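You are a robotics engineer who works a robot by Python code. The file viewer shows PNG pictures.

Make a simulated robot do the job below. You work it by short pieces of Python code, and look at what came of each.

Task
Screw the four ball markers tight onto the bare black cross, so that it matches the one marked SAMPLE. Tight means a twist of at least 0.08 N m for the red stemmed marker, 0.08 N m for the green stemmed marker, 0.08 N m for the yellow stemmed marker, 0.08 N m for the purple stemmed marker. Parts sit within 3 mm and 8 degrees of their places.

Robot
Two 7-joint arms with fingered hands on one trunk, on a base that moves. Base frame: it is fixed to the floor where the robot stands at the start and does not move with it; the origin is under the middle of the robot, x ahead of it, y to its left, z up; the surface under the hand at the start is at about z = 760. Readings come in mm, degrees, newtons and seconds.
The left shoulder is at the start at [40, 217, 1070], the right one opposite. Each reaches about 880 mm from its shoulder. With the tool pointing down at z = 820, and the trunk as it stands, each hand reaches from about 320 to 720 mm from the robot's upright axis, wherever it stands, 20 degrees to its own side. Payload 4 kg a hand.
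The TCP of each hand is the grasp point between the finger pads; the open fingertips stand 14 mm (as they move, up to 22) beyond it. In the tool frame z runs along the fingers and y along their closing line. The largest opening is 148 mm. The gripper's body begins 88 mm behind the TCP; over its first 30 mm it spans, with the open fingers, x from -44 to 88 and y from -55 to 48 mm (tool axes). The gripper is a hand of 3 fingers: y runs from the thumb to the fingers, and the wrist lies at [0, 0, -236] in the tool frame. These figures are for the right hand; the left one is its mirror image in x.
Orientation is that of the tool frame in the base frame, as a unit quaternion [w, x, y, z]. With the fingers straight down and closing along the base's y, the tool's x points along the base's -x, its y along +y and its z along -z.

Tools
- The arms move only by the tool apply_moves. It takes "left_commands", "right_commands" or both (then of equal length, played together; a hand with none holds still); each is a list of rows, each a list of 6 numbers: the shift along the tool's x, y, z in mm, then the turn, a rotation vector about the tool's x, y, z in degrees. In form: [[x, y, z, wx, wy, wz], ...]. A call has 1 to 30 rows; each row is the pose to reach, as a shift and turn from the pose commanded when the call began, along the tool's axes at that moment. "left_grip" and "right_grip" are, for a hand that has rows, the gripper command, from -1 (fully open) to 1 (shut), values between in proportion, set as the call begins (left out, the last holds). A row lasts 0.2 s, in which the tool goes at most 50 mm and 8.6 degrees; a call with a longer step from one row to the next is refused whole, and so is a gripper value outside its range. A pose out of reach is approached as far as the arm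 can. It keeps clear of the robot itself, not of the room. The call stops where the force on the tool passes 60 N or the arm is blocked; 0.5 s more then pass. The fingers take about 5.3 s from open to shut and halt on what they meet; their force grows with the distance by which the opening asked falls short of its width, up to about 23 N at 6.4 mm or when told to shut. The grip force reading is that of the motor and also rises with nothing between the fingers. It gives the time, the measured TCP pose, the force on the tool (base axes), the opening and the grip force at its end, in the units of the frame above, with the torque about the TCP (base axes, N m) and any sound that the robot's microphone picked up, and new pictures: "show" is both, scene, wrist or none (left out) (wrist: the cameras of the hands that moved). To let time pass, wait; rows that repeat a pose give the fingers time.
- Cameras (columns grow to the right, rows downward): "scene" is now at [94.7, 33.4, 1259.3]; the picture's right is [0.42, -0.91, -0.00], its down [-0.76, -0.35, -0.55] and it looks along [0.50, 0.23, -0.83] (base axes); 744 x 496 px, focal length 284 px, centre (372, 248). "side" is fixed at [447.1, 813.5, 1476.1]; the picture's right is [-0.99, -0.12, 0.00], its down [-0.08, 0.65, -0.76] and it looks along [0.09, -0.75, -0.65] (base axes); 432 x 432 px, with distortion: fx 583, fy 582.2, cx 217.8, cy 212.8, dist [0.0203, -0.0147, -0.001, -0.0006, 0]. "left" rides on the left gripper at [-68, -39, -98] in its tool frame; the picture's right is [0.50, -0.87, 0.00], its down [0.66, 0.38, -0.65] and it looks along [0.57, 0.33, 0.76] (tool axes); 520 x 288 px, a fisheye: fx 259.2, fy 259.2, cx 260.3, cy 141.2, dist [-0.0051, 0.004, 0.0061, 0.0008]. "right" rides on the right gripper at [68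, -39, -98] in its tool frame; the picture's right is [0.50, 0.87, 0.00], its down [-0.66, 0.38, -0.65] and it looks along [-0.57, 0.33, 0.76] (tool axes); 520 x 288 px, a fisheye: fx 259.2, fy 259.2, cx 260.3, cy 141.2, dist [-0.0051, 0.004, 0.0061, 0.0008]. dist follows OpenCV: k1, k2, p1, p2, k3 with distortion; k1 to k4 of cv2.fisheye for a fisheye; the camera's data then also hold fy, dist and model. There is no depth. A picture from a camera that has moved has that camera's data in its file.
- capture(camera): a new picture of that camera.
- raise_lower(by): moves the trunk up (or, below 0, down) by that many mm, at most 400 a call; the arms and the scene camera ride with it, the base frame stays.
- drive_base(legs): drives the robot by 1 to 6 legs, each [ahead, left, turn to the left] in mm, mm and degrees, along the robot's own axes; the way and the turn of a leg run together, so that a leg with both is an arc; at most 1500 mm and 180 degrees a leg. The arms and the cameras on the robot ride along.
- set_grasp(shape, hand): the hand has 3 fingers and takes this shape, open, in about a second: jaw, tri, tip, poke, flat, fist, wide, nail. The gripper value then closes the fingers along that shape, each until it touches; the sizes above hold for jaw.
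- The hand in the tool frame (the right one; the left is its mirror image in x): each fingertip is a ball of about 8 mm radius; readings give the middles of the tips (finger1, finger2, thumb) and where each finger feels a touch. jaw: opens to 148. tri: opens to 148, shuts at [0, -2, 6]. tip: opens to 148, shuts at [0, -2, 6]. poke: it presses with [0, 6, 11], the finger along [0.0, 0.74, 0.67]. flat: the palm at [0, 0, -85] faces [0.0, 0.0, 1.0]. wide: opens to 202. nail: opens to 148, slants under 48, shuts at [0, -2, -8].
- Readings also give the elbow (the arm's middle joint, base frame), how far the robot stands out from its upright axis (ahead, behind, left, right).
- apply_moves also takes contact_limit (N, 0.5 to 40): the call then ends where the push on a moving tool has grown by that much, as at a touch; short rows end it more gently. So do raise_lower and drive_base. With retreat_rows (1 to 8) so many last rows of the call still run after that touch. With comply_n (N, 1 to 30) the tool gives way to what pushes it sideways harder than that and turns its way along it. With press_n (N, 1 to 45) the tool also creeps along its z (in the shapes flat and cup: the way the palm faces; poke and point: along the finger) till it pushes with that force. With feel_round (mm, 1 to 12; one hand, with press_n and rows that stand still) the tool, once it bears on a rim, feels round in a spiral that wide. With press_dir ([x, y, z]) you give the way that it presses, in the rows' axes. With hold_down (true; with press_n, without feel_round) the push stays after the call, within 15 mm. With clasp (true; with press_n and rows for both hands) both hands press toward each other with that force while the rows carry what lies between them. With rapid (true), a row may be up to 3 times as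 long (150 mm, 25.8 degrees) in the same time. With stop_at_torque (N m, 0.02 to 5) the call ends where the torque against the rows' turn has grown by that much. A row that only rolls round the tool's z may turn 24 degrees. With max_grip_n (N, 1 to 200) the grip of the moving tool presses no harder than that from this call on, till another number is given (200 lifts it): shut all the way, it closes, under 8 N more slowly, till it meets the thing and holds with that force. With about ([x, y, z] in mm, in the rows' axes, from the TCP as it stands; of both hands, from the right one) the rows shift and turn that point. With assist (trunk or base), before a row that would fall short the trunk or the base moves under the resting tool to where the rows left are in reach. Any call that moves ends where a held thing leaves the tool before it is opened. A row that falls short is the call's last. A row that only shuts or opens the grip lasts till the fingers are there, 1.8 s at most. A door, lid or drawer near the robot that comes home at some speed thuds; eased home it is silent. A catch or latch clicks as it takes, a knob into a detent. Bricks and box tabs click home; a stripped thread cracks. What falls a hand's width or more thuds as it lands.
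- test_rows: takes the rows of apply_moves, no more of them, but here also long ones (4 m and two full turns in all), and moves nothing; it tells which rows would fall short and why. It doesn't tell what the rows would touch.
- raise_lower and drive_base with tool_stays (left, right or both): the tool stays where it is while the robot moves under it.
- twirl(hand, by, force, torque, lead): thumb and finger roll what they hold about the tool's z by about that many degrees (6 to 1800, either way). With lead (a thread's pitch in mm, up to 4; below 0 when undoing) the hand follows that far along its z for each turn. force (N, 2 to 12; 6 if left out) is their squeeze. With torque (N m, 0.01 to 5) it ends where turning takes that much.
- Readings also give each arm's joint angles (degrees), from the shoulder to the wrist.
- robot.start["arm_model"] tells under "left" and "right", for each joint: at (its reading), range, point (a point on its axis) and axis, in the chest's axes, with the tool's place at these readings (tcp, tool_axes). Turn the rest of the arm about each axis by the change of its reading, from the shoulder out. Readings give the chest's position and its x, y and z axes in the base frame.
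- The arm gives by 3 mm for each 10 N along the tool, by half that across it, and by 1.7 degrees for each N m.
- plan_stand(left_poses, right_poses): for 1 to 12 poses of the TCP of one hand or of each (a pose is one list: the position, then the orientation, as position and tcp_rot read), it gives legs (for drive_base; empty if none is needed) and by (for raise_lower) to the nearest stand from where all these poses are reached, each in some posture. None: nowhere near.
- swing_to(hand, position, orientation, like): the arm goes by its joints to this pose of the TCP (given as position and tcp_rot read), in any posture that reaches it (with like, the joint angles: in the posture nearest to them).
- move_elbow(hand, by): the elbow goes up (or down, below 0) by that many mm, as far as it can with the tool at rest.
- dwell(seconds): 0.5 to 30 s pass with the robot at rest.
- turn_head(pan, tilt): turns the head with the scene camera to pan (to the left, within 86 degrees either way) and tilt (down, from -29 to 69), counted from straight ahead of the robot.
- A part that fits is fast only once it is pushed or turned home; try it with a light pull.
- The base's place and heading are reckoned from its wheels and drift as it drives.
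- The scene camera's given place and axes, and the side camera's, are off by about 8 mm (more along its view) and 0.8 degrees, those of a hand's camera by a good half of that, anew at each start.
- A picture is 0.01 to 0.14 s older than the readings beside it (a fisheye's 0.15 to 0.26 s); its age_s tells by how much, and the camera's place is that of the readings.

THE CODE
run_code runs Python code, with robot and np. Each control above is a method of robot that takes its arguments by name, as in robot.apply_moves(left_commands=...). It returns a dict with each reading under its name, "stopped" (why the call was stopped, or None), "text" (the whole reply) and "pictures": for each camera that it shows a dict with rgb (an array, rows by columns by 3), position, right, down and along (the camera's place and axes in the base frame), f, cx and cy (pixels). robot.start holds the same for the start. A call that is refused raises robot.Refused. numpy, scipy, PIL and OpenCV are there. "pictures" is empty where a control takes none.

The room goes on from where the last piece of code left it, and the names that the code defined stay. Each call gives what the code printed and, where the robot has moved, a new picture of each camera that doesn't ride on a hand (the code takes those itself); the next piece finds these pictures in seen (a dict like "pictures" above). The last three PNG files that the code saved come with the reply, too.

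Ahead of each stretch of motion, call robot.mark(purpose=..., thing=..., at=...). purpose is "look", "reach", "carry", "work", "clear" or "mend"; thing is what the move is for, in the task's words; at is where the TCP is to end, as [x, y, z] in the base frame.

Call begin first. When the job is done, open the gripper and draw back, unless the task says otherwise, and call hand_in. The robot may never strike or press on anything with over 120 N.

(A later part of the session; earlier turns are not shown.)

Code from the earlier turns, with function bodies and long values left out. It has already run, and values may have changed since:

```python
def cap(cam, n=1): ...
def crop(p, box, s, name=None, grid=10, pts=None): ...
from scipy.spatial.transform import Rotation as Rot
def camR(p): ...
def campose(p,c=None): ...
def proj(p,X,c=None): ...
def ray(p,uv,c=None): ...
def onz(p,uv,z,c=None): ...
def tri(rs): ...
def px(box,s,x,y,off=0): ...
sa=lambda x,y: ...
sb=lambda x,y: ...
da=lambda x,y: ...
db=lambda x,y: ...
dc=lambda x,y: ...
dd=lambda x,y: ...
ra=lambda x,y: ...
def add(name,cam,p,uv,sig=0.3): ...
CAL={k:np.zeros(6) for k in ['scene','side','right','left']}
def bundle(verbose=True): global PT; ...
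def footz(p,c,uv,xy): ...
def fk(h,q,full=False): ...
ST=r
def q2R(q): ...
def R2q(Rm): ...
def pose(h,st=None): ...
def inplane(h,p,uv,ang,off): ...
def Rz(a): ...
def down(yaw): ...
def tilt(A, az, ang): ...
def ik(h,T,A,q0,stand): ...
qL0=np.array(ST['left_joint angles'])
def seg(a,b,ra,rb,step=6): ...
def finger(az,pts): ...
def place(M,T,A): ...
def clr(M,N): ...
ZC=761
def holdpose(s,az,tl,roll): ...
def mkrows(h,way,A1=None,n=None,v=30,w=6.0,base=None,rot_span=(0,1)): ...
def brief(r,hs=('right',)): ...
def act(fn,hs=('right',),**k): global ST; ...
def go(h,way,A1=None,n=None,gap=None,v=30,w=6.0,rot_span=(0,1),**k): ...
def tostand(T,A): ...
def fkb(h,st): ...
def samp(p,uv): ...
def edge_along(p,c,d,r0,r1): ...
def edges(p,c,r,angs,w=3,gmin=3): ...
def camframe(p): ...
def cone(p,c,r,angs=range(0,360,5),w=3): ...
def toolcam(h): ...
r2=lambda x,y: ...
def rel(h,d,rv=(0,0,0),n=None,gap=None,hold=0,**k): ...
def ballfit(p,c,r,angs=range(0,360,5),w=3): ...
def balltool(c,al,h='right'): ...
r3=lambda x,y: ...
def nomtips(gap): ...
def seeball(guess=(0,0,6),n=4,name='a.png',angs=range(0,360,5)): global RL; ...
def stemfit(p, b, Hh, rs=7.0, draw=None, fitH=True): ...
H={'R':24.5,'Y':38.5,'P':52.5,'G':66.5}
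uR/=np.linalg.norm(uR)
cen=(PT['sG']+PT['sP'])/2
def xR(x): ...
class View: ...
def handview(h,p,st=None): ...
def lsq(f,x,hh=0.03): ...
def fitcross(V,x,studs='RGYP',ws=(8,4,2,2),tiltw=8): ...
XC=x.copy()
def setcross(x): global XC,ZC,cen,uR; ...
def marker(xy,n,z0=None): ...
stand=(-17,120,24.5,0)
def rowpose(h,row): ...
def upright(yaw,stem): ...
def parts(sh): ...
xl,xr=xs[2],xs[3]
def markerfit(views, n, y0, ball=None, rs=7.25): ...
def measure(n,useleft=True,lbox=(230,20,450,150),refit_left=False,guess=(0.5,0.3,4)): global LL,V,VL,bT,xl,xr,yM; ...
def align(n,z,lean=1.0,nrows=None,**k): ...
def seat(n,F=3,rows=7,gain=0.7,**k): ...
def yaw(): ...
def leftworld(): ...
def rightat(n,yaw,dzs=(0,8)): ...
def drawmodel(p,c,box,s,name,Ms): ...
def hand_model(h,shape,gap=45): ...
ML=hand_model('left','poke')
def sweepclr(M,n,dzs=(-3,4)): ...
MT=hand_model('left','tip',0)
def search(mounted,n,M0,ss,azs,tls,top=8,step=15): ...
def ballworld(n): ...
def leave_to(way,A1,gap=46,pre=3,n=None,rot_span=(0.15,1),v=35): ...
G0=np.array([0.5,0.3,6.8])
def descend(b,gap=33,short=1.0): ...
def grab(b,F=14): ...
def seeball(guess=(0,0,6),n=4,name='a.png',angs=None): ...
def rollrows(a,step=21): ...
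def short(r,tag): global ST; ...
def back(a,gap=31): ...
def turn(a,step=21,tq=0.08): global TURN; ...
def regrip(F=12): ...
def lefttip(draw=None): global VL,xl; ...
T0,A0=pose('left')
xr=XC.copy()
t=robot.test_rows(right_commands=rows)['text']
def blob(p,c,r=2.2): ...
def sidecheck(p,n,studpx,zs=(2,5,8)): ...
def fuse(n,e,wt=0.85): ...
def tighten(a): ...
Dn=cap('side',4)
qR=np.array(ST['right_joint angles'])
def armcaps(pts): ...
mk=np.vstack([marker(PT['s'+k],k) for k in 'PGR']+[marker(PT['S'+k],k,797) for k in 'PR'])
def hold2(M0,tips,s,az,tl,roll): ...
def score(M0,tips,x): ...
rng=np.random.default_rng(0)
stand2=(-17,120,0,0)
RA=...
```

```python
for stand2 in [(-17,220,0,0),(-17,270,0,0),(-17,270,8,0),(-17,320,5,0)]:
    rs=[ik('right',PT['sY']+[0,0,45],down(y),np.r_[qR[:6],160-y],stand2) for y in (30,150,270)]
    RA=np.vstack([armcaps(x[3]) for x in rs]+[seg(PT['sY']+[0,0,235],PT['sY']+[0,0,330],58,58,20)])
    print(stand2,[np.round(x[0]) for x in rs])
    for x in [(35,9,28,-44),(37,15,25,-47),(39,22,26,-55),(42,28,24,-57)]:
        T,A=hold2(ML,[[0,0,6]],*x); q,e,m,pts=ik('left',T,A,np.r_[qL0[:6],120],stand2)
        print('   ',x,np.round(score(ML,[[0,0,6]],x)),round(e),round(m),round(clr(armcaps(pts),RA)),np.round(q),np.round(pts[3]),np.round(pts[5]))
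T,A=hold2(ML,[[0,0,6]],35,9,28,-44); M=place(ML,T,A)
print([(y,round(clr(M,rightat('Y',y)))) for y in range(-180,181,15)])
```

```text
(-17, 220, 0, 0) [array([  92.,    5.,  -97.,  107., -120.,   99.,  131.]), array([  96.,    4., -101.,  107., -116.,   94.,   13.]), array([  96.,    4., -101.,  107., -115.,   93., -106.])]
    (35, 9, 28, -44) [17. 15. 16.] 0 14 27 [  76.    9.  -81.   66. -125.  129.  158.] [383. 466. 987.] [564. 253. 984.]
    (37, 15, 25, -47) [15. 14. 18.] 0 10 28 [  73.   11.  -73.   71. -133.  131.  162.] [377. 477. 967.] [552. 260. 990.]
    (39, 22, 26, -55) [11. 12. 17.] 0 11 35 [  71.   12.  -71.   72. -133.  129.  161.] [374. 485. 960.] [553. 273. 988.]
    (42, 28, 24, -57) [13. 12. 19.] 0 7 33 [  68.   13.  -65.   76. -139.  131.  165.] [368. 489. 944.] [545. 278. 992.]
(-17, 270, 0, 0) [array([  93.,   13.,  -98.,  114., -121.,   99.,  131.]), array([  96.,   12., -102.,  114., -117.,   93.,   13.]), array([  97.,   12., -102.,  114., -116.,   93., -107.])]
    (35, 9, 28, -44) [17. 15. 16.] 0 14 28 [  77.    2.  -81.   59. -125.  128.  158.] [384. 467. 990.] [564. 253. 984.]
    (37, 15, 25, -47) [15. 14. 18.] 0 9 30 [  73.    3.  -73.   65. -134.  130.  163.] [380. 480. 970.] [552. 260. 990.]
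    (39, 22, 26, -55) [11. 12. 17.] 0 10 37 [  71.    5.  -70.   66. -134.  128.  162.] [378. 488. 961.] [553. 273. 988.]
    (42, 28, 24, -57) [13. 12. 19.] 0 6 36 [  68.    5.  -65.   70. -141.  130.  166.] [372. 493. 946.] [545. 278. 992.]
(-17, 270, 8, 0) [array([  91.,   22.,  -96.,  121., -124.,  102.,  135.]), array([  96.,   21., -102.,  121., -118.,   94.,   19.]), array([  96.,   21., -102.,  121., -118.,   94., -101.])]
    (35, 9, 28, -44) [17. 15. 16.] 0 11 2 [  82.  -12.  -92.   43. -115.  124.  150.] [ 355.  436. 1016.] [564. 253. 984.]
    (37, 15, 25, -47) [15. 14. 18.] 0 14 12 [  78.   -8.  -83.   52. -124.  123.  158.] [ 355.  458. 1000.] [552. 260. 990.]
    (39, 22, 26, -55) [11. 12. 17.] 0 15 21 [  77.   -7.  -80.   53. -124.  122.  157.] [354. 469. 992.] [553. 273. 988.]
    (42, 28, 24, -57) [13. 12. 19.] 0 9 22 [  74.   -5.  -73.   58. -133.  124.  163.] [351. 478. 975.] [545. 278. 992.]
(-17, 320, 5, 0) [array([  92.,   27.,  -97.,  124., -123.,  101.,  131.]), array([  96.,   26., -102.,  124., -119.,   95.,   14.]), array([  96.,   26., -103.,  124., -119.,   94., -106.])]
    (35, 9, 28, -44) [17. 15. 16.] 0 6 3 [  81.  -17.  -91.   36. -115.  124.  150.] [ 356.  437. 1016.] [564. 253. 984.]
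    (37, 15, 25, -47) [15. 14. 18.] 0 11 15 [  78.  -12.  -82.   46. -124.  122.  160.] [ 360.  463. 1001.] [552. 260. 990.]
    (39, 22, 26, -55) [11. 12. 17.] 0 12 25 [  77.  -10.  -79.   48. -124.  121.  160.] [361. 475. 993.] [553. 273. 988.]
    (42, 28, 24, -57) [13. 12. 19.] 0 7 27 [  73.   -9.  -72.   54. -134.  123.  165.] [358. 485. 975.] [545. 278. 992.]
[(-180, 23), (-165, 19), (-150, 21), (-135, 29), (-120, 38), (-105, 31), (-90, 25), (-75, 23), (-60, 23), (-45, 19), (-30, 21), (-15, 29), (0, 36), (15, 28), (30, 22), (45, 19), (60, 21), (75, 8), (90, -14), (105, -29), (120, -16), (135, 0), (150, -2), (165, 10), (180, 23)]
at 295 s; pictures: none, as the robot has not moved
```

```python
stand2=(-17,222,0,0)
T,A=pose('right'); B=ballworld('Y')+[-1.5,6,-1]
way=[T+[0,0,30],T+[45,-45,52],B+[-45,20,75],B+[0,0,43]]
rr=[[0]*6]*2+mkrows('right',way,down(70),n=19,rot_span=(0.2,1))
TL,AL=pose('left')
lr=[[0]*6]*7+mkrows('left',[TL+[-2,1,25],TL+[-12,25,115]],n=14)
off=xr[:3]-xl[:3]; mk3=np.vstack([marker(PT['s'+k],k) for k in 'PGR']+[marker(PT['S'+k],k,797) for k in 'PGRY'])
def check(lr,rr,MRx):
    o=[]
    for a,b_ in zip(lr,rr):
        Lm=place(ML,*rowpose('left',a)); Rm=place(MRx,*rowpose('right',b_)); o.append((round(clr(Lm,Rm)),round(clr(Lm,mk3)),round(clr(Rm,mk3)),round(795-(Rm[:,0]+Rm[:,3]).max())))
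    print(o); t=robot.test_rows(left_commands=lr,right_commands=rr)['text']; print(t.split('\n')[0]); assert t.startswith('every'); return np.array(o)
o=check(lr,rr,hand_model('right','tip',42)); assert o.min()>5
robot.mark(purpose='reach',thing='yellow stemmed marker',at=(B+[0,0,6]).round().tolist())
r=act(robot.apply_moves,('left','right'),left_commands=lr,right_commands=rr,right_grip=1-42/74)
T,A=pose('right'); b=seeball(A.T@(B-T)); print(stemfit(RL,b,38.5))
Sn=cap('scene',4); crop(Sn,(400,170,580,310),7,'b.png')
```

```text
[(28, 43, 8, 293), (28, 43, 8, 293), (31, 43, 11, 293), (34, 43, 18, 293), (39, 43, 23, 291), (55, 43, 25, 280), (79, 43, 34, 263), (101, 42, 47, 245), (120, 41, 63, 229), (137, 41, 74, 210), (156, 42, 79, 191), (177, 43, 85, 171), (197, 45, 77, 151), (218, 49, 72, 131), (239, 54, 72, 112), (258, 56, 75, 94), (277, 60, 80, 78), (294, 64, 84, 64), (310, 68, 88, 52), (323, 72, 92, 41), (334, 75, 95, 33)]
every row is in reach
t 301.3 stopped None
  left [365.9 295.3 889.3] z [ 35.99 -25.58 -36.52] F [-0.1, 1.2, -0.7] M [-0.02, -0.03, 0.04] gap 0.0 gf 0.2 
   tips [[-15.9, 9.0, -32.3], [16.9, 8.4, -32.7], [-0.2, -0.4, 6.1]] q [56.2, 35.4, -54.8, 138.6, -150.8, 89.1, 4.4]
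  right [702.9 113.1 839.4] z [ -0.14   0.6  -57.3 ] F [0.3, -0.4, -0.3] M [-0.02, 0.02, 0.0] gap 41.1 gf 0.1 
   tips [[24.8, 13.7, 6.5], [-25.4, 13.8, 5.8], [-0.3, -28.3, 6.5]] q [95.3, 27.6, -103.2, 46.1, -110.7, 102.5, 30.3]
  extra {"left joints allow a turn about the tool's z of": [240.0, -190.0], "right joints allow a turn about the tool's z of": [150.0, -200.0]}
ball px [264.23  81.49] res 0.07 tool [ 0.26  1.38 45.03]
stem dx,dy,H,r [-0.04 -0.07 39.04  7.63] res 0.10 38
[ 0.22  1.31 84.07]
at 301 s; pictures: scene, side, a.png, b.png
```

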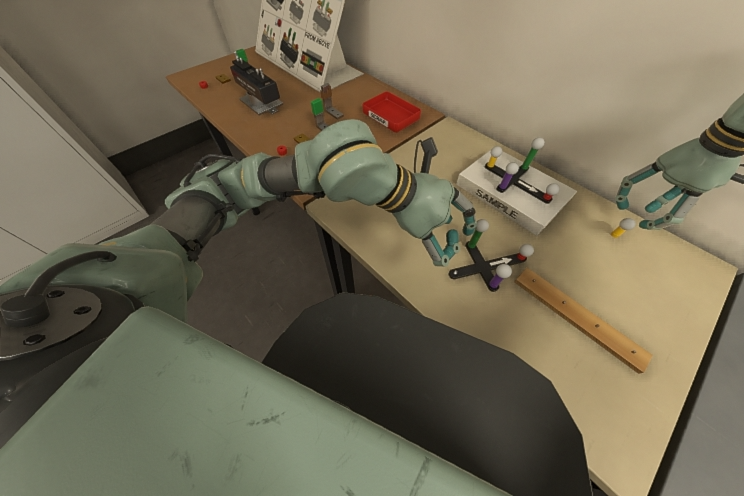

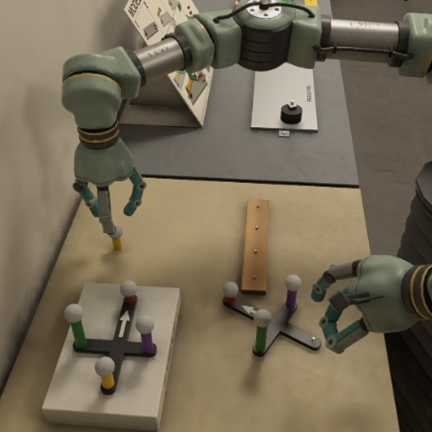

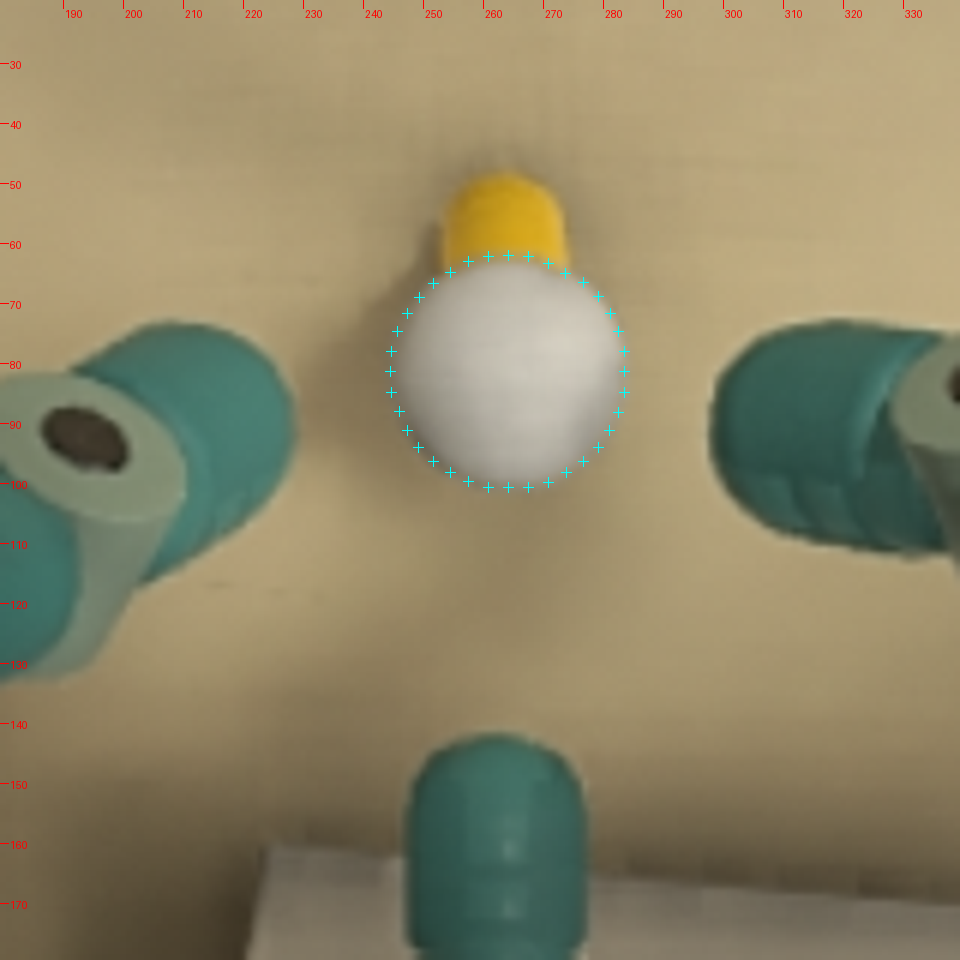

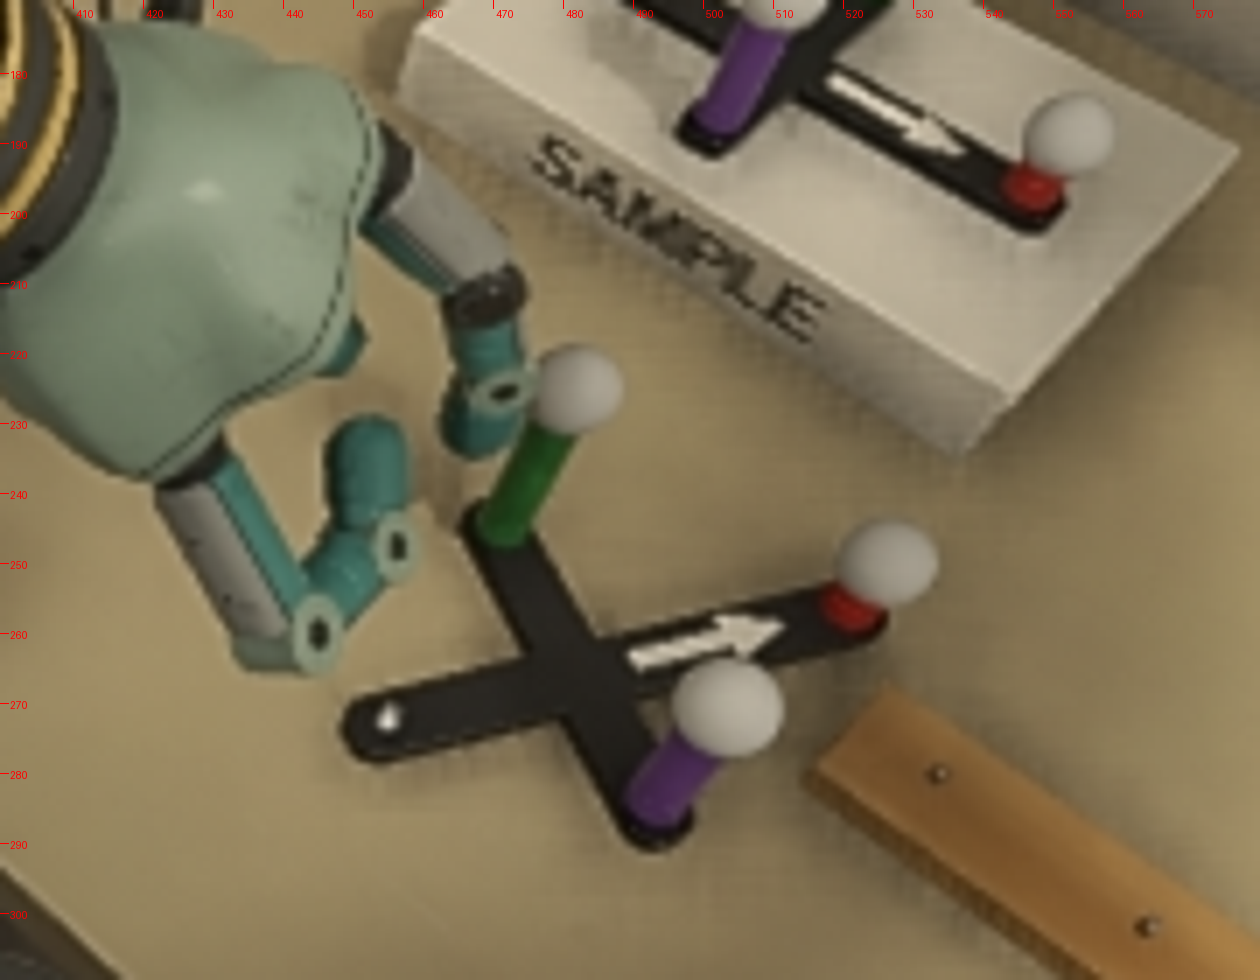

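```python
r=descend(b); b=seeball(); print(stemfit(RL,b,38.5))
if np.linalg.norm((b-G0)[:2])<1.6 and abs(b[2]-G0[2])<3:
    r=grab(b); b=seeball(); fT=stemfit(RL,b,38.5,fitH=False)
s7=lambda x,y:px((400,170),7,x,y)
for n,uv,z in (('Y',s7(388,714),766),('G',s7(578,388),826),('R',s7(888,563),784),('P',s7(728,707),812)): print(n,onz(Sn,uv,z,CAL['scene']),PT['s'+n])
```

```text
t 302.8 stopped None
  right [701.  113.4 801.2] z [ -0.17   0.44 -57.3 ] F [-0.5, 0.7, 0.5] M [0.01, 0.01, -0.01] gap 33.4 gf 0.1 
   tips [[20.7, 12.0, 6.0], [-20.4, 12.1, 5.7], [0.5, -24.2, 6.1]] q [91.3, 27.6, -102.3, 46.1, -110.8, 98.4, 32.4]
  extra {"right joints allow a turn about the tool's z of": [150.0, -200.0]}
ball px [262.06 114.18] res 0.08 tool [ 0.47 -0.61  6.87]
stem dx,dy,H,r [-0.06 -0.1  38.51  7.7 ] res 0.10 59
[ 0.41 -0.71 45.37]
t 304.7 stopped None
  right [701.4 113.3 803.2] z [ -0.14   0.6  -57.3 ] F [0.0, 0.0, -0.3] M [0.01, -0.01, -0.01] gap 20.8 gf 9.9 
   tips [[15.9, 10.0, 5.8], [-12.5, 7.8, 5.8], [-0.1, -18.0, 4.7]] q [91.4, 27.6, -102.3, 46.1, -110.8, 98.5, 32.3]
  extra {'left_mean force': [-0.08, 0.2, 0.35], 'right_mean force': [0.35, -0.02, -0.1], 'right_touch': [[12.0, 6.3, 4.3], [-8.0, 5.2, 4.4], [1.0, -12.4, 4.0]], "right joints allow a turn about the tool's z of": [150.0, -200.0]}
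ball px [263.68 117.74] res 0.11 tool [0.59 0.25 4.18]
stem dx,dy,H,r [-0.15 -0.08 38.5   7.7 ] res 0.10 61
Y [360.23 277.48 766.  ] [366.19 277.1  763.08]
G [441.47 296.53 826.  ] [443.14 297.12 763.05]
R [493.11 211.33 784.  ] [497.1  212.43 763.05]
P [397.94 213.   812.  ] [401.48 212.8  763.09]
at 305 s; pictures: scene, side, a.png
```

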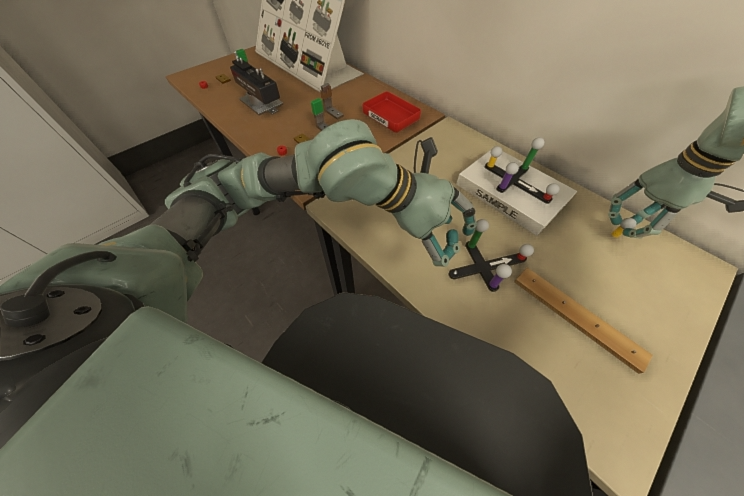

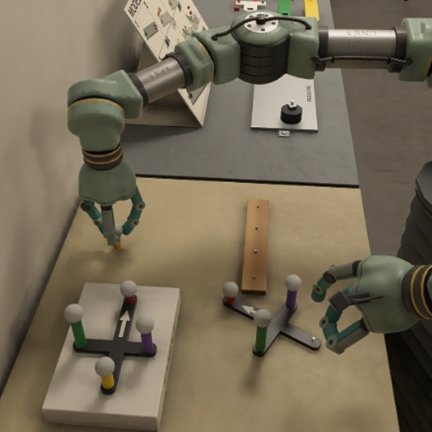

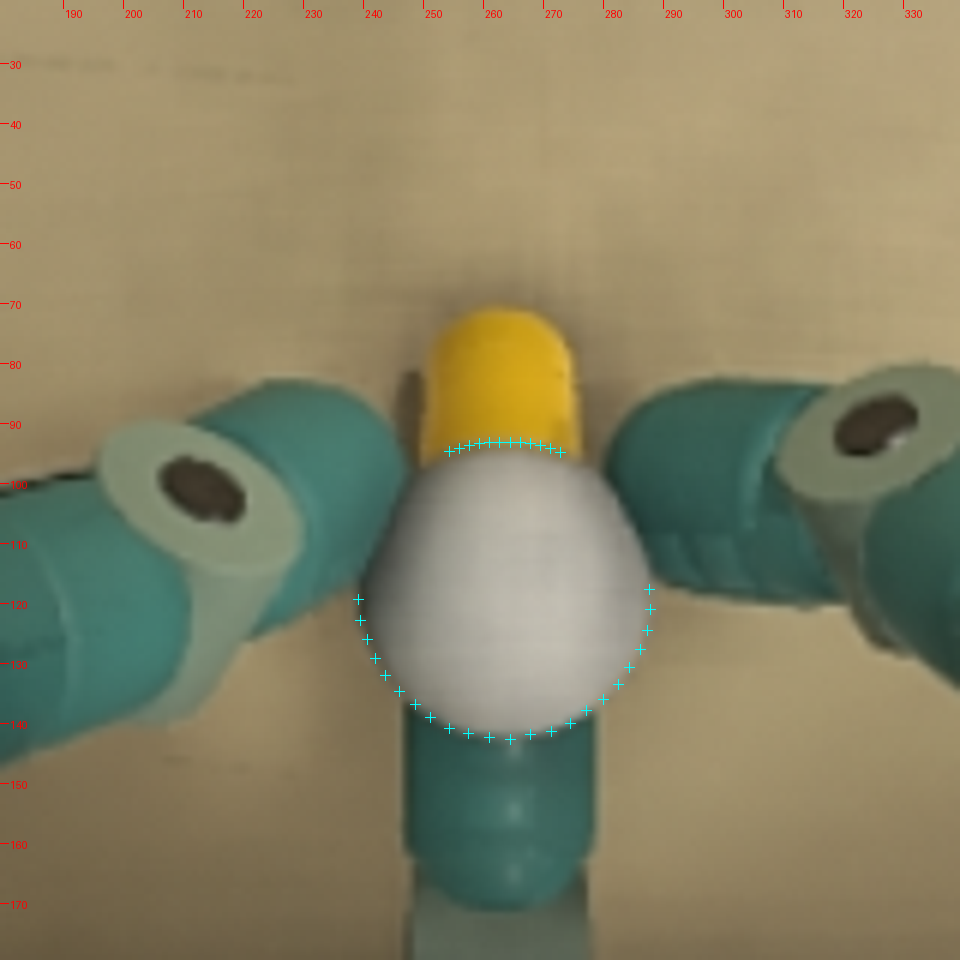

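```python
setcross(np.r_[416.5,250,763.3,-26.5,0,0]); xr=XC.copy()
mk3=np.vstack([marker(PT['s'+k],k) for k in 'PGR']+[marker(PT['S'+k],k,797) for k in 'PGRY']); mk=mk3
stand=(-16.7,122.4,24.5,0)
def carry(T,A,s_from,s_to):
    C=Rz(s_to[2]-s_from[2]); return C@(np.array(T)-[s_from[0],s_from[1],0])+[s_to[0],s_to[1],0],C@A
HP=(35,9,28,-44)
TH,AH=hold2(ML,[[0,0,6]],*HP); print(TH,score(ML,[[0,0,6]],HP))
TL1,AL1=carry(TH+[0,0,118],AH,stand2,stand)
TR1,AR1=carry([350,60,905],down(250),stand2,stand); print(TL1,TR1)
def ease(n): u=np.arange(1,n+1)/n; return 0.75*u+0.25*(3*u**2-2*u**3)
def rows_spin(h,way,A1,spin,n,span=(0,1)):
    # lean straight to the new tool axis while rolling by about spin degrees round it
    T0,A0=pose(h); base=np.array(mkrows(h,way,n=n)); ax=np.cross(A0[:,2],A1[:,2]); ang=np.arctan2(np.linalg.norm(ax),A0[:,2]@A1[:,2]); ax=ax/(np.linalg.norm(ax)+1e-12)*ang
    tw=Rot.from_matrix((Rot.from_rotvec(ax).as_matrix()@A0).T@A1).as_rotvec(degrees=True)[2]; tw+=360*round((spin-tw)/360)
    for i,k in enumerate(np.clip((ease(n)-span[0])/(span[1]-span[0]),0,1)):
        base[i,3:]=Rot.from_matrix(A0.T@Rot.from_rotvec(ax*k).as_matrix()@A0@Rz(tw*k)).as_rotvec(degrees=True)
    Rs=Rot.from_rotvec(np.vstack([[0,0,0],base[:,3:]]),degrees=True); print(h,'twist %.0f'%tw,'max step %.1f'%np.degrees((Rs[:-1].inv()*Rs[1:]).magnitude().max()))
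    return base.round(3).tolist()
T,A=pose('right')
rr=rows_spin('right',[T+[-2,0,25],T+[-45,-5,65],[480,100,900],TR1],AR1,-205,30,(0.08,1))
lr=rows_spin('left',[TL1],AL1,150,30)
MY=np.vstack([hand_model('right','tip',21),seg(b,fT,7.5,7.5)])
o=check(lr,rr,MY)
def armcheck(lr,rr,st,k=3):
    ql=np.array(ST['left_joint angles']); qr=np.array(ST['right_joint angles']); o=[]
    for a,b_ in list(zip(lr,rr))[k-1::k]:
        ql,e1,m1,p1=ik('left',*rowpose('left',a),ql,st); qr,e2,m2,p2=ik('right',*rowpose('right',b_),qr,st)
        o.append(round(clr(np.vstack([armcaps(p1),place(ML,*rowpose('left',a))]),np.vstack([armcaps(p2),place(MY,*rowpose('right',b_))]))))
    print('arms',o,np.round(ql),np.round(qr))
armcheck(lr,rr,stand)
for k in np.linspace(0,1,6):
    s=np.array(stand)*(1-k)+np.array(stand2)*k; print(round(clr(place(ML,*carry(TL1,AL1,stand,s)),mk3)),round(clr(place(MY,*carry(TR1,AR1,stand,s)),mk3)),end=' | ')
```

```text
[450.6  234.82 776.6 ] [17.26 14.47 15.89]
[403.48 327.98 894.6 ] [384.44 127.18 905.  ]
right twist -205 max step 8.3
left twist 144 max step 5.9
[(330, 68, 91, 35), (329, 68, 93, 36), (327, 67, 95, 37), (322, 67, 96, 39), (312, 66, 99, 45), (300, 65, 104, 47), (287, 64, 110, 49), (276, 64, 116, 52), (261, 63, 123, 56), (247, 62, 127, 62), (234, 61, 125, 70), (222, 61, 124, 81), (209, 60, 127, 94), (196, 59, 130, 109), (182, 59, 123, 127), (164, 58, 118, 146), (148, 58, 114, 167), (135, 57, 112, 190), (124, 57, 111, 213), (117, 57, 111, 236), (105, 56, 113, 260), (85, 56, 113, 275), (69, 56, 108, 288), (55, 56, 101, 300), (47, 56, 95, 311), (45, 56, 89, 321), (48, 56, 85, 330), (55, 56, 82, 339), (65, 56, 79, 346), (76, 56, 78, 353)]
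left hand would fall short: row 27, 28, 29, 30 (row 27: joint 7 at its end (1 is at the shoulder); short by 3.0 mm and 5.0 degrees; another posture of the arm reaches the last pose; with assist the robot looks for a place from which the rows are in reach)
Traceback (most recent call last):
  File "code68", line 24, in <module>
    o=check(lr,rr,MY)
  File "code66", line 13, in check
    print(o); t=robot.test_rows(left_commands=lr,right_commands=rr)['text']; print(t.split('\n')[0]); assert t.startswith('every'); return np.array(o)
                                                                                                             ~~~~~~~~~~~~^^^^^^^^^
AssertionError
at 305 s; pictures: scene, side
```

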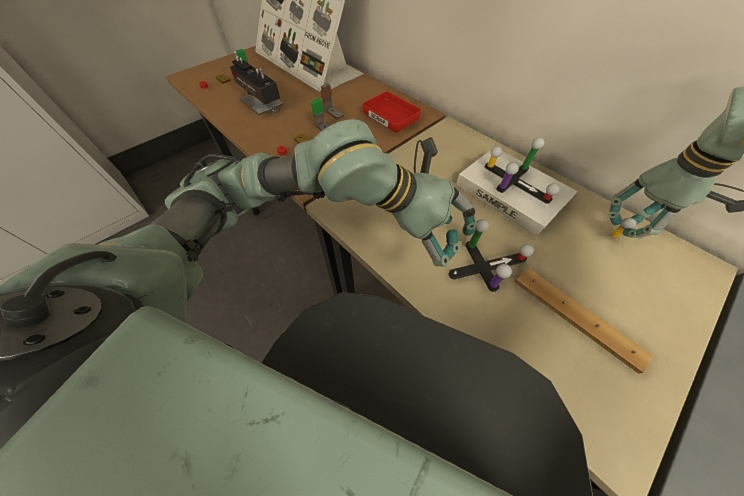

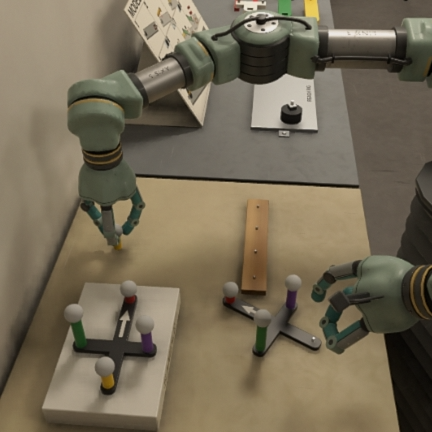

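```python
def world(h,q,st):
    x,y,th,dz=st; C=Rz(th); o=np.array([x,y,1069+dz])+C@np.array([8,1,-3]); T,A,p=fk(h,q,True); return C@T+o,C@A,p@C.T+o
def jac(h,q,st):
    T,A,p=world(h,q,st); J=[];E=[]
    for k in np.eye(7):
        T2,A2,p2=world(h,q+0.01*k,st); J.append(np.r_[T2-T,300*Rot.from_matrix(A2@A.T).as_rotvec()]/0.01); E.append((p2[3,2]-p[3,2])/0.01)
    return np.array(J).T,np.array(E),T,A,p
def follow(h,q,poses,st):
    q=np.array(q,float); out=[]
    for Tt,At in poses:
        for i in range(3):
            J,E,T,A,p=jac(h,q,st); q=q+np.linalg.pinv(J)@np.r_[Tt-T,300*Rot.from_matrix(At@A.T).as_rotvec()]
        out.append((q.copy(),world(h,q,st)[2]))
    return out
def elbow(h,q,by,st):
    q=np.array(q,float); P=world(h,q,st)[:2]
    for i in range(10):
        J,E,*_=jac(h,q,st); nv=np.linalg.svd(J)[2][-1]; q=follow(h,q+nv*(by/10)/(E@nv),[P],st)[0][0]
    return q
print(ST['left_elbow'],ST['left_joint angles'])
for by in (0,80,140):
    q=elbow('left',ST['left_joint angles'],by,stand); o=follow('left',q,[rowpose('left',x) for x in lr],stand)
    o2=follow('left',o[-1][0],[(TH+[0,0,z],AH) for z in (80,40,0)],stand2)
    print(by,np.round(q),np.round(o[-1][0]),np.round(o[-1][1][3]),np.round(o2[-1][0]),np.round(o2[-1][1][3]))
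```

```text
[91.5, 617.9, 910.3] [56.2, 35.4, -54.8, 138.7, -150.8, 89.1, 4.4]
0 [  56.   35.  -55.  139. -151.   89.    4.] [  98.   10.  -98.   69.  -95.  120. -197.] [ 249.  518. 1114.] [  86.    9. -100.   67.  -99.  110. -195.] [ 391.  468. 1038.]
80 [  73.   41.  -76.  139. -147.   71.   22.] [ 102.    9. -107.   69.  -85.  114. -197.] [ 248.  512. 1138.] [  90.    8. -109.   67.  -88.  103. -194.] [ 392.  462. 1062.]
140 [  87.   42.  -93.  139. -148.   59.   36.] [ 106.    8. -114.   69.  -77.  109. -198.] [ 247.  505. 1156.] [  94.    7. -116.   67.  -80.   98. -195.] [ 393.  454. 1080.]
at 305 s; pictures: none, as the robot has not moved
```

```python
lr=rows_spin('left',[TL1],AL1,-216,30)
o=follow('left',ST['left_joint angles'],[rowpose('left',x) for x in lr],stand)
for q,p in o[2::3]: print(np.round(q),np.round(p[3]))
o2=follow('left',o[-1][0],[(TH+[0,0,z],AH) for z in (80,40,0)],stand2); print(np.round(o2[-1][0]),np.round(o2[-1][1][3]))
oR=follow('right',ST['right_joint angles'],[rowpose('right',x) for x in rr],stand); print(np.round(oR[-1][0]))
print('arms',[round(clr(np.vstack([armcaps(a[1]),place(ML,*rowpose('left',x))]),np.vstack([armcaps(c[1]),place(MY,*rowpose('right',y_))]))) for a,c,x,y_ in zip(o,oR,lr,rr)])
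print('final forearm',clr(armcaps(o2[-1][1]),seg(PT['sY']+[0,0,235],PT['sY']+[0,0,330],58,58,20)))
oc=check(lr,rr,MY)
for k in np.linspace(0,1,6):
    s=np.array(stand)*(1-k)+np.array(stand2)*k; print(round(clr(place(ML,*carry(TL1,AL1,stand,s)),mk3)),round(clr(place(MY,*carry(TR1,AR1,stand,s)),mk3)),end=' | ')
T0,A0=pose('left'); ex=lr[1::2]+[(np.array(lr[-1])+np.r_[A0.T@[0,0,-z],0,0,0]).tolist() for z in (40,80,120)]
print(robot.test_rows(left_commands=ex)['text'])
```

```text
left twist -216 max step 8.5
[  57.   32.  -52.  135. -147.   97.   16.] [119. 610. 908.]
[  58.   28.  -48.  130. -145.  105.   29.] [136. 599. 909.]
[  59.   25.  -46.  124. -143.  115.   43.] [154. 586. 913.]
[  61.   22.  -45.  117. -144.  124.   58.] [173. 573. 921.]
[  64.   18.  -45.  110. -146.  133.   74.] [191. 560. 932.]
[  67.   16.  -46.  101. -149.  142.   88.] [208. 548. 945.]
[  70.   13.  -49.   93. -153.  150.  102.] [222. 536. 961.]
[  73.   11.  -52.   85. -156.  158.  114.] [235. 525. 979.]
[  76.    9.  -57.   76. -160.  165.  124.] [247. 514. 998.]
[  80.    7.  -62.   69. -162.  171.  132.] [ 256.  503. 1016.]
[  65.    5.  -58.   67. -170.  161.  134.] [366. 446. 930.]
[ 116.   40. -107.  130. -102.   94. -103.]
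arms [307, 302, 298, 296, 296, 298, 286, 276, 268, 256, 238, 221, 207, 198, 187, 170, 155, 148, 148, 151, 145, 134, 105, 82, 67, 63, 70, 68, 69, 76]
final forearm 21.29892494935021
[(329, 68, 91, 35), (328, 68, 93, 36), (326, 67, 95, 37), (320, 67, 96, 39), (310, 66, 99, 45), (298, 65, 104, 47), (286, 64, 110, 49), (276, 64, 116, 52), (268, 63, 123, 56), (256, 62, 127, 62), (238, 61, 125, 70), (221, 61, 124, 81), (207, 60, 127, 94), (198, 59, 130, 109), (187, 59, 123, 127), (170, 58, 118, 146), (155, 58, 114, 167), (148, 57, 112, 190), (148, 57, 111, 213), (151, 57, 111, 236), (145, 56, 113, 260), (134, 56, 113, 275), (105, 56, 108, 288), (82, 56, 101, 300), (67, 56, 95, 311), (63, 56, 89, 321), (70, 56, 85, 330), (68, 56, 82, 339), (69, 56, 79, 346), (76, 56, 78, 353)]
left hand would fall short: row 25, 26, 27, 28 (row 25: joint 3, 5 at its end (1 is at the shoulder); short by 1.0 mm and 13.0 degrees; another posture of the arm reaches the last pose; with assist the robot looks for a place from which the rows are in reach)
Traceback (most recent call last):
  File "code70", line 9, in <module>
    oc=check(lr,rr,MY)
  File "code66", line 13, in check
    print(o); t=robot.test_rows(left_commands=lr,right_commands=rr)['text']; print(t.split('\n')[0]); assert t.startswith('every'); return np.array(o)
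                                                                                                             ~~~~~~~~~~~~^^^^^^^^^
AssertionError
at 305 s; pictures: scene, side
```

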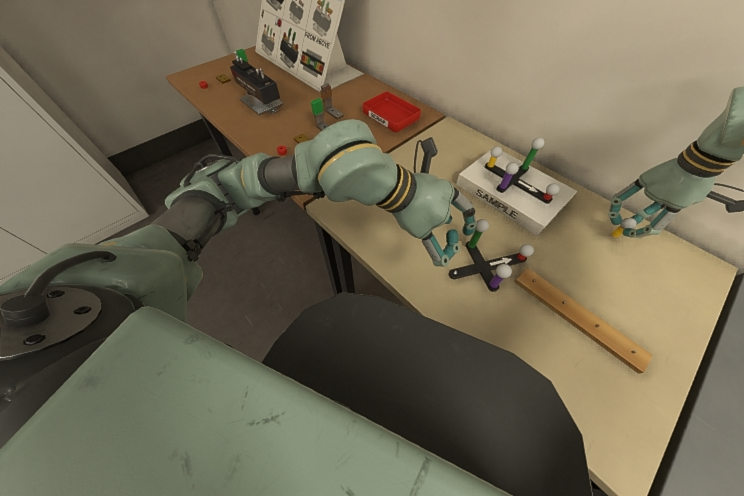

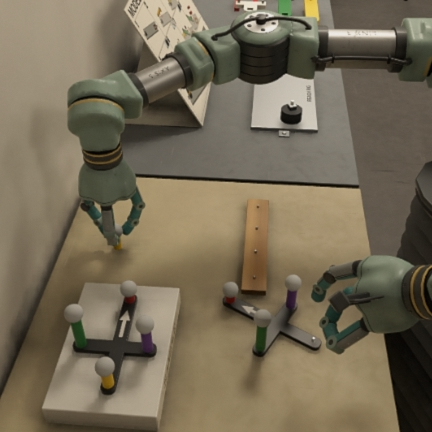

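```python
for by in (80,120,160):
    q=elbow('left',ST['left_joint angles'],by,stand); o=follow('left',q,[rowpose('left',x) for x in lr],stand)
    o2=follow('left',o[-1][0],[(TH+[0,0,z],AH) for z in (80,40,0)],stand2)
    print(by,np.round(o[-1][0]),np.round(o[-1][1][3]),np.round(o2[-1][0]),np.round(o2[-1][1][3]),round(clr(armcaps(o2[-1][1]),seg(PT['sY']+[0,0,235],PT['sY']+[0,0,330],58,58,20))))
qf=ik('left',TH,AH,np.r_[qL0[:6],120],stand2)[0]; qh=follow('left',qf,[(TH+[0,0,z],AH) for z in (40,80,118)],stand2)[-1][0]; print(np.round(qf),np.round(qh))
q0=np.array(ST['left_joint angles'])
for k in np.linspace(0,1,11):
    T,A,p=world('left',q0*(1-k)+qh*k,stand); M=place(ML,T,A); print(np.round(T),round(clr(M,mk3)),round((M[:,2]-M[:,3]).min()))
```

```text
80 [  86.    9.  -75.   69. -128.  144.  154.] [ 253.  516. 1050.] [  74.    9.  -75.   67. -133.  134.  156.] [380. 465. 973.] 28
120 [  92.   10.  -86.   69. -111.  131.  160.] [ 250.  521. 1081.] [  80.   10.  -87.   67. -115.  121.  162.] [ 386.  470. 1005.] 31
160 [ 98.  10. -99.  69. -94. 120. 163.] [ 248.  518. 1116.] [  87.    9. -101.   67.  -98.  109.  165.] [ 391.  467. 1041.] 32
[  76.    9.  -80.   67. -126.  129.  158.] [  88.   10.  -79.   69. -122.  139.  157.]
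[367. 302. 889.] 68 878
[383. 310. 869.] 44 854
[393. 317. 852.] 30 839
[400. 323. 840.] 24 827
[404. 328. 833.] 25 819
[405. 332. 830.] 17 817
[405. 335. 833.] 17 820
[404. 336. 842.] 27 828
[403. 336. 855.] 36 841
[403. 333. 873.] 43 859
[403. 328. 895.] 56 881
at 305 s; pictures: none, as the robot has not moved
```

```python
robot.mark(purpose='reach',thing='bare black cross',at=TH.round().tolist())
r=act(robot.move_elbow,('left',),hand='left',by=105); print(ST['left_elbow'])
T,A=pose('right')
rr=rows_spin('right',[T+[-2,0,25],T+[-45,-5,65],[480,100,900],TR1],AR1,-205,30,(0.08,1))
lr=rows_spin('left',[TL1],AL1,-216,30)
oc=check(lr,rr,MY); assert oc.min()>25
dc=[]
for k in np.linspace(0,1,6):
    s=np.array(stand)*(1-k)+np.array(stand2)*k; dc.append((round(clr(place(ML,*carry(TL1,AL1,stand,s)),mk3)),round(clr(place(MY,*carry(TR1,AR1,stand,s)),mk3))))
print(dc)
T0,A0=pose('left'); ex=lr[1::2]+[(np.array(lr[-1])+np.r_[A0.T@[0,0,-z],0,0,0]).tolist() for z in (40,80,120)]
t=robot.test_rows(left_commands=ex)['text']; print(t); assert t.startswith('every') and np.min(dc)>25
robot.mark(purpose='carry',thing='yellow stemmed marker',at=(PT['sY']+[0,0,47]).round().tolist())
r=act(robot.apply_moves,('left','right'),left_commands=lr,right_commands=rr); print(ST['left_elbow'])
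```

```text
t 306.0 stopped None
  left [365.7 295.2 889.3] z [ 36.   -25.69 -36.43] F [-0.3, 0.3, 0.0] M [0.01, -0.01, -0.02] gap 0.0 gf 0.0 
   tips [[-16.3, 9.8, -31.8], [16.9, 8.4, -32.7], [-0.2, -0.4, 6.1]] q [79.3, 42.3, -83.9, 138.7, -147.3, 65.1, 28.9]
  extra {'right_touch': [[11.8, 6.0, 4.7], [-8.7, 5.0, 4.2], [1.2, -13.1, 4.0]]}
[92.2, 653.5, 1018.2]
right twist -205 max step 8.3
left twist -217 max step 8.5
[(329, 68, 91, 35), (328, 68, 93, 36), (326, 67, 95, 37), (320, 67, 97, 39), (310, 66, 99, 45), (298, 65, 104, 47), (287, 64, 110, 49), (276, 64, 116, 52), (268, 63, 123, 56), (256, 62, 127, 62), (238, 61, 125, 70), (221, 61, 125, 81), (207, 60, 127, 94), (198, 59, 130, 109), (187, 59, 123, 127), (170, 58, 118, 146), (155, 58, 114, 167), (148, 57, 112, 190), (148, 57, 111, 213), (151, 57, 111, 236), (145, 56, 113, 260), (134, 56, 113, 276), (105, 56, 108, 288), (82, 56, 101, 300), (67, 56, 95, 311), (63, 56, 89, 321), (70, 56, 85, 330), (68, 56, 82, 339), (69, 56, 79, 346), (76, 56, 78, 353)]
left hand would fall short: row 25, 26, 27, 28 (row 25: joint 3, 5 at its end (1 is at the shoulder); short by 2.0 mm and 12.0 degrees; another posture of the arm reaches the last pose; with assist the robot looks for a place from which the rows are in reach)
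Traceback (most recent call last):
  File "code72", line 7, in <module>
    oc=check(lr,rr,MY); assert oc.min()>25
  File "code66", line 13, in check
    print(o); t=robot.test_rows(left_commands=lr,right_commands=rr)['text']; print(t.split('\n')[0]); assert t.startswith('every'); return np.array(o)
                                                                                                             ~~~~~~~~~~~~^^^^^^^^^
AssertionError
at 306 s; pictures: scene, side
```

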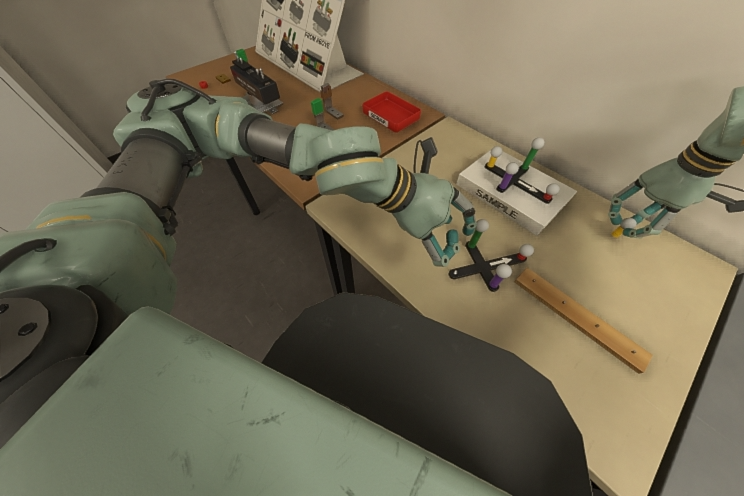

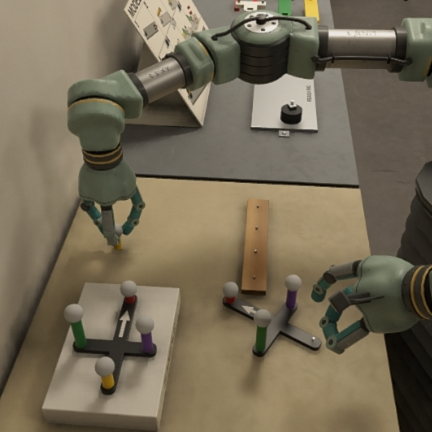

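```python
def unwrap(rows):
    R_=np.array(rows)
    for i in range(1,len(R_)):
        v=R_[i,3:]; a=np.linalg.norm(v)
        if a>1:
            w=v*(a-360)/a
            if np.linalg.norm(w-R_[i-1,3:])<np.linalg.norm(v-R_[i-1,3:]): R_[i,3:]=w
    print('max vec step',np.linalg.norm(np.diff(R_[:,3:],axis=0),axis=1).max()); return R_.round(3).tolist()
print(np.array(lr)[22:26,3:])
lr=unwrap(lr); rr=unwrap(rr)
oc=check(lr,rr,MY); assert oc.min()>25
dc=[]
for k in np.linspace(0,1,6):
    s=np.array(stand)*(1-k)+np.array(stand2)*k; dc.append((round(clr(place(ML,*carry(TL1,AL1,stand,s)),mk3)),round(clr(place(MY,*carry(TR1,AR1,stand,s)),mk3))))
print(dc)
T0,A0=pose('left'); ex=lr[1::2]+[(np.array(lr[-1])+np.r_[A0.T@[0,0,-z],0,0,0]).tolist() for z in (40,80,120)]
t=robot.test_rows(left_commands=ex)['text']; print(t); assert t.startswith('every') and np.min(dc)>25
robot.mark(purpose='carry',thing='yellow stemmed marker',at=(PT['sY']+[0,0,47]).round().tolist())
r=act(robot.apply_moves,('left','right'),left_commands=lr,right_commands=rr); print(ST['left_elbow'])
```

```text
[[ -39.18  -62.95 -155.21]
 [ -37.81  -70.29 -159.74]
 [  34.02   73.75  155.22]
 [  29.65   75.8   148.42]]
max vec step 8.733802794390426
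max vec step 8.340097421493352
[(329, 68, 91, 35), (328, 68, 93, 36), (326, 67, 95, 37), (320, 67, 97, 39), (310, 66, 99, 45), (298, 65, 104, 47), (287, 64, 110, 49), (276, 64, 116, 52), (268, 63, 123, 56), (256, 62, 127, 62), (238, 61, 125, 70), (221, 61, 125, 81), (207, 60, 127, 94), (198, 59, 130, 109), (187, 59, 123, 127), (170, 58, 118, 146), (155, 58, 114, 167), (148, 57, 112, 190), (148, 57, 111, 213), (151, 57, 111, 236), (145, 56, 113, 260), (134, 56, 113, 276), (105, 56, 108, 288), (82, 56, 101, 300), (67, 56, 95, 311), (63, 56, 89, 321), (70, 56, 85, 330), (68, 56, 82, 339), (69, 56, 79, 346), (76, 56, 78, 353)]
every row is in reach
[(56, 78), (44, 90), (40, 104), (43, 118), (52, 132), (66, 144)]
every row is in reach
left fingertips at the last pose, as now bent (base frame): [[422.0, 320.0, 804.0], [425.0, 351.0, 794.0], [400.0, 328.0, 769.0]]
t 313.2 stopped None
  left [402.5 329.7 894.9] z [-22.55 -14.78 -50.56] F [0.4, 0.5, 0.5] M [0.04, -0.01, -0.02] gap 0.0 gf 0.1 
   tips [[-16.3, 9.8, -31.8], [16.9, 8.4, -32.7], [-0.2, -0.4, 6.1]] q [90.9, 10.7, -84.3, 68.7, -114.5, 134.0, 158.8]
  right [385.1 128.5 904. ] z [ -0.08  -0.08 -57.3 ] F [0.1, 0.0, 0.6] M [0.01, -0.04, 0.01] gap 20.9 gf 9.7 
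   tips [[16.0, 9.6, 6.4], [-14.1, 9.1, 5.7], [-0.1, -18.0, 4.7]] q [115.0, 39.5, -105.8, 128.9, -103.0, 94.2, -102.6]
  extra {'right_touch': [[12.0, 5.8, 4.5], [-9.6, 5.3, 4.0], [0.6, -13.0, 3.8]], "left joints allow a turn about the tool's z of": [330.0, -30.0], "right joints allow a turn about the tool's z of": [310.0, -70.0]}
[244.2, 515.1, 1077.6]
at 313 s; pictures: scene, side
```

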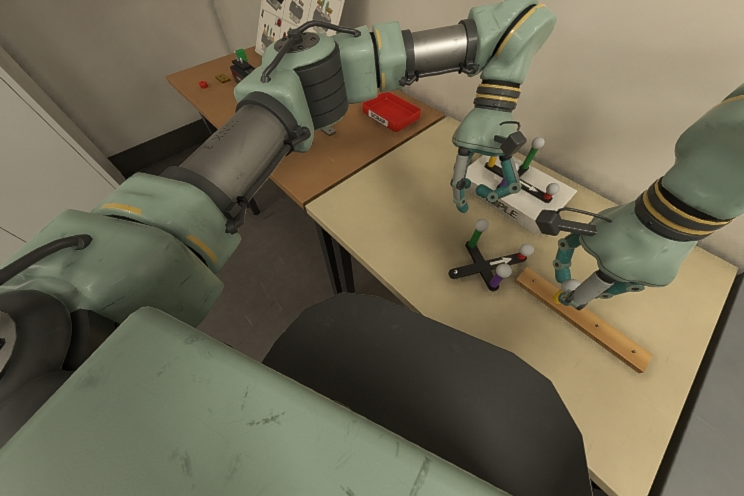

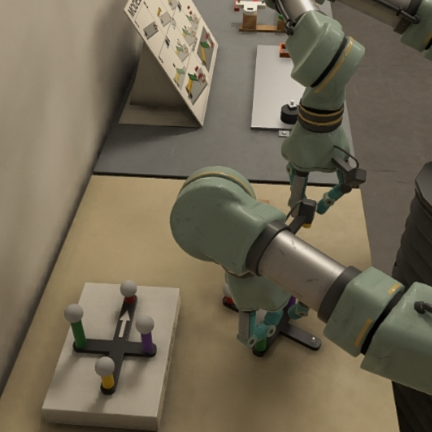

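```python
print(ST['right_elbow'])
r=act(robot.drive_base,('left','right'),legs=[[21.4,98.5,-24.5]]); print(ST['robot x, y, heading'],ST['chest position'])
stand=stand2
LL=cap('left',4); VL=handview('left',LL); RL=cap('right',4); V=handview('right',RL); Sn=cap('scene',4)
balls=[PT['s'+k]+[0,0,H[k]+1] for k in 'RGP']+[PT['sY']+[0,0,7]]
crop(LL,(0,0,520,288),3,'a.png',grid=20,pts=[VL.pix(x) for x in balls])
crop(RL,(0,0,520,288),3,'b.png',grid=20,pts=[V.pix(x) for x in balls])
crop(Sn,(380,180,560,340),6,'c.png',pts=[proj(Sn,x-[0,0,5],CAL['scene']) for x in balls])
```

```text
[443.5, -139.7, 1187.4]
t 315.0 stopped None
  left [453.7 229.  894.5] z [-26.67  -3.57 -50.59] F [-0.7, -0.7, 0.1] M [-0.03, 0.0, 0.0] gap 0.0 gf 0.1 
   tips [[-16.3, 9.8, -31.8], [16.9, 8.4, -32.7], [-0.2, -0.4, 6.1]] q [90.9, 10.7, -84.3, 68.8, -114.5, 134.0, 158.8]
  right [349.   57.3 904.4] z [ -0.03  -0.16 -57.3 ] F [-0.2, 0.5, -0.1] M [0.0, 0.04, 0.0] gap 20.9 gf 9.7 
   tips [[16.0, 9.6, 6.4], [-14.1, 9.1, 5.7], [-0.1, -18.0, 4.7]] q [114.9, 39.4, -105.8, 129.0, -103.0, 94.2, -102.4]
  extra {'right_touch': [[12.5, 6.0, 4.2], [-9.3, 5.0, 3.6], [0.8, -12.7, 3.8]]}
[-21.7, 221.1, -0.9] [-13.7, 217.6, 1069.2]
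at 315 s; pictures: scene, side, a.png, b.png, c.png
```

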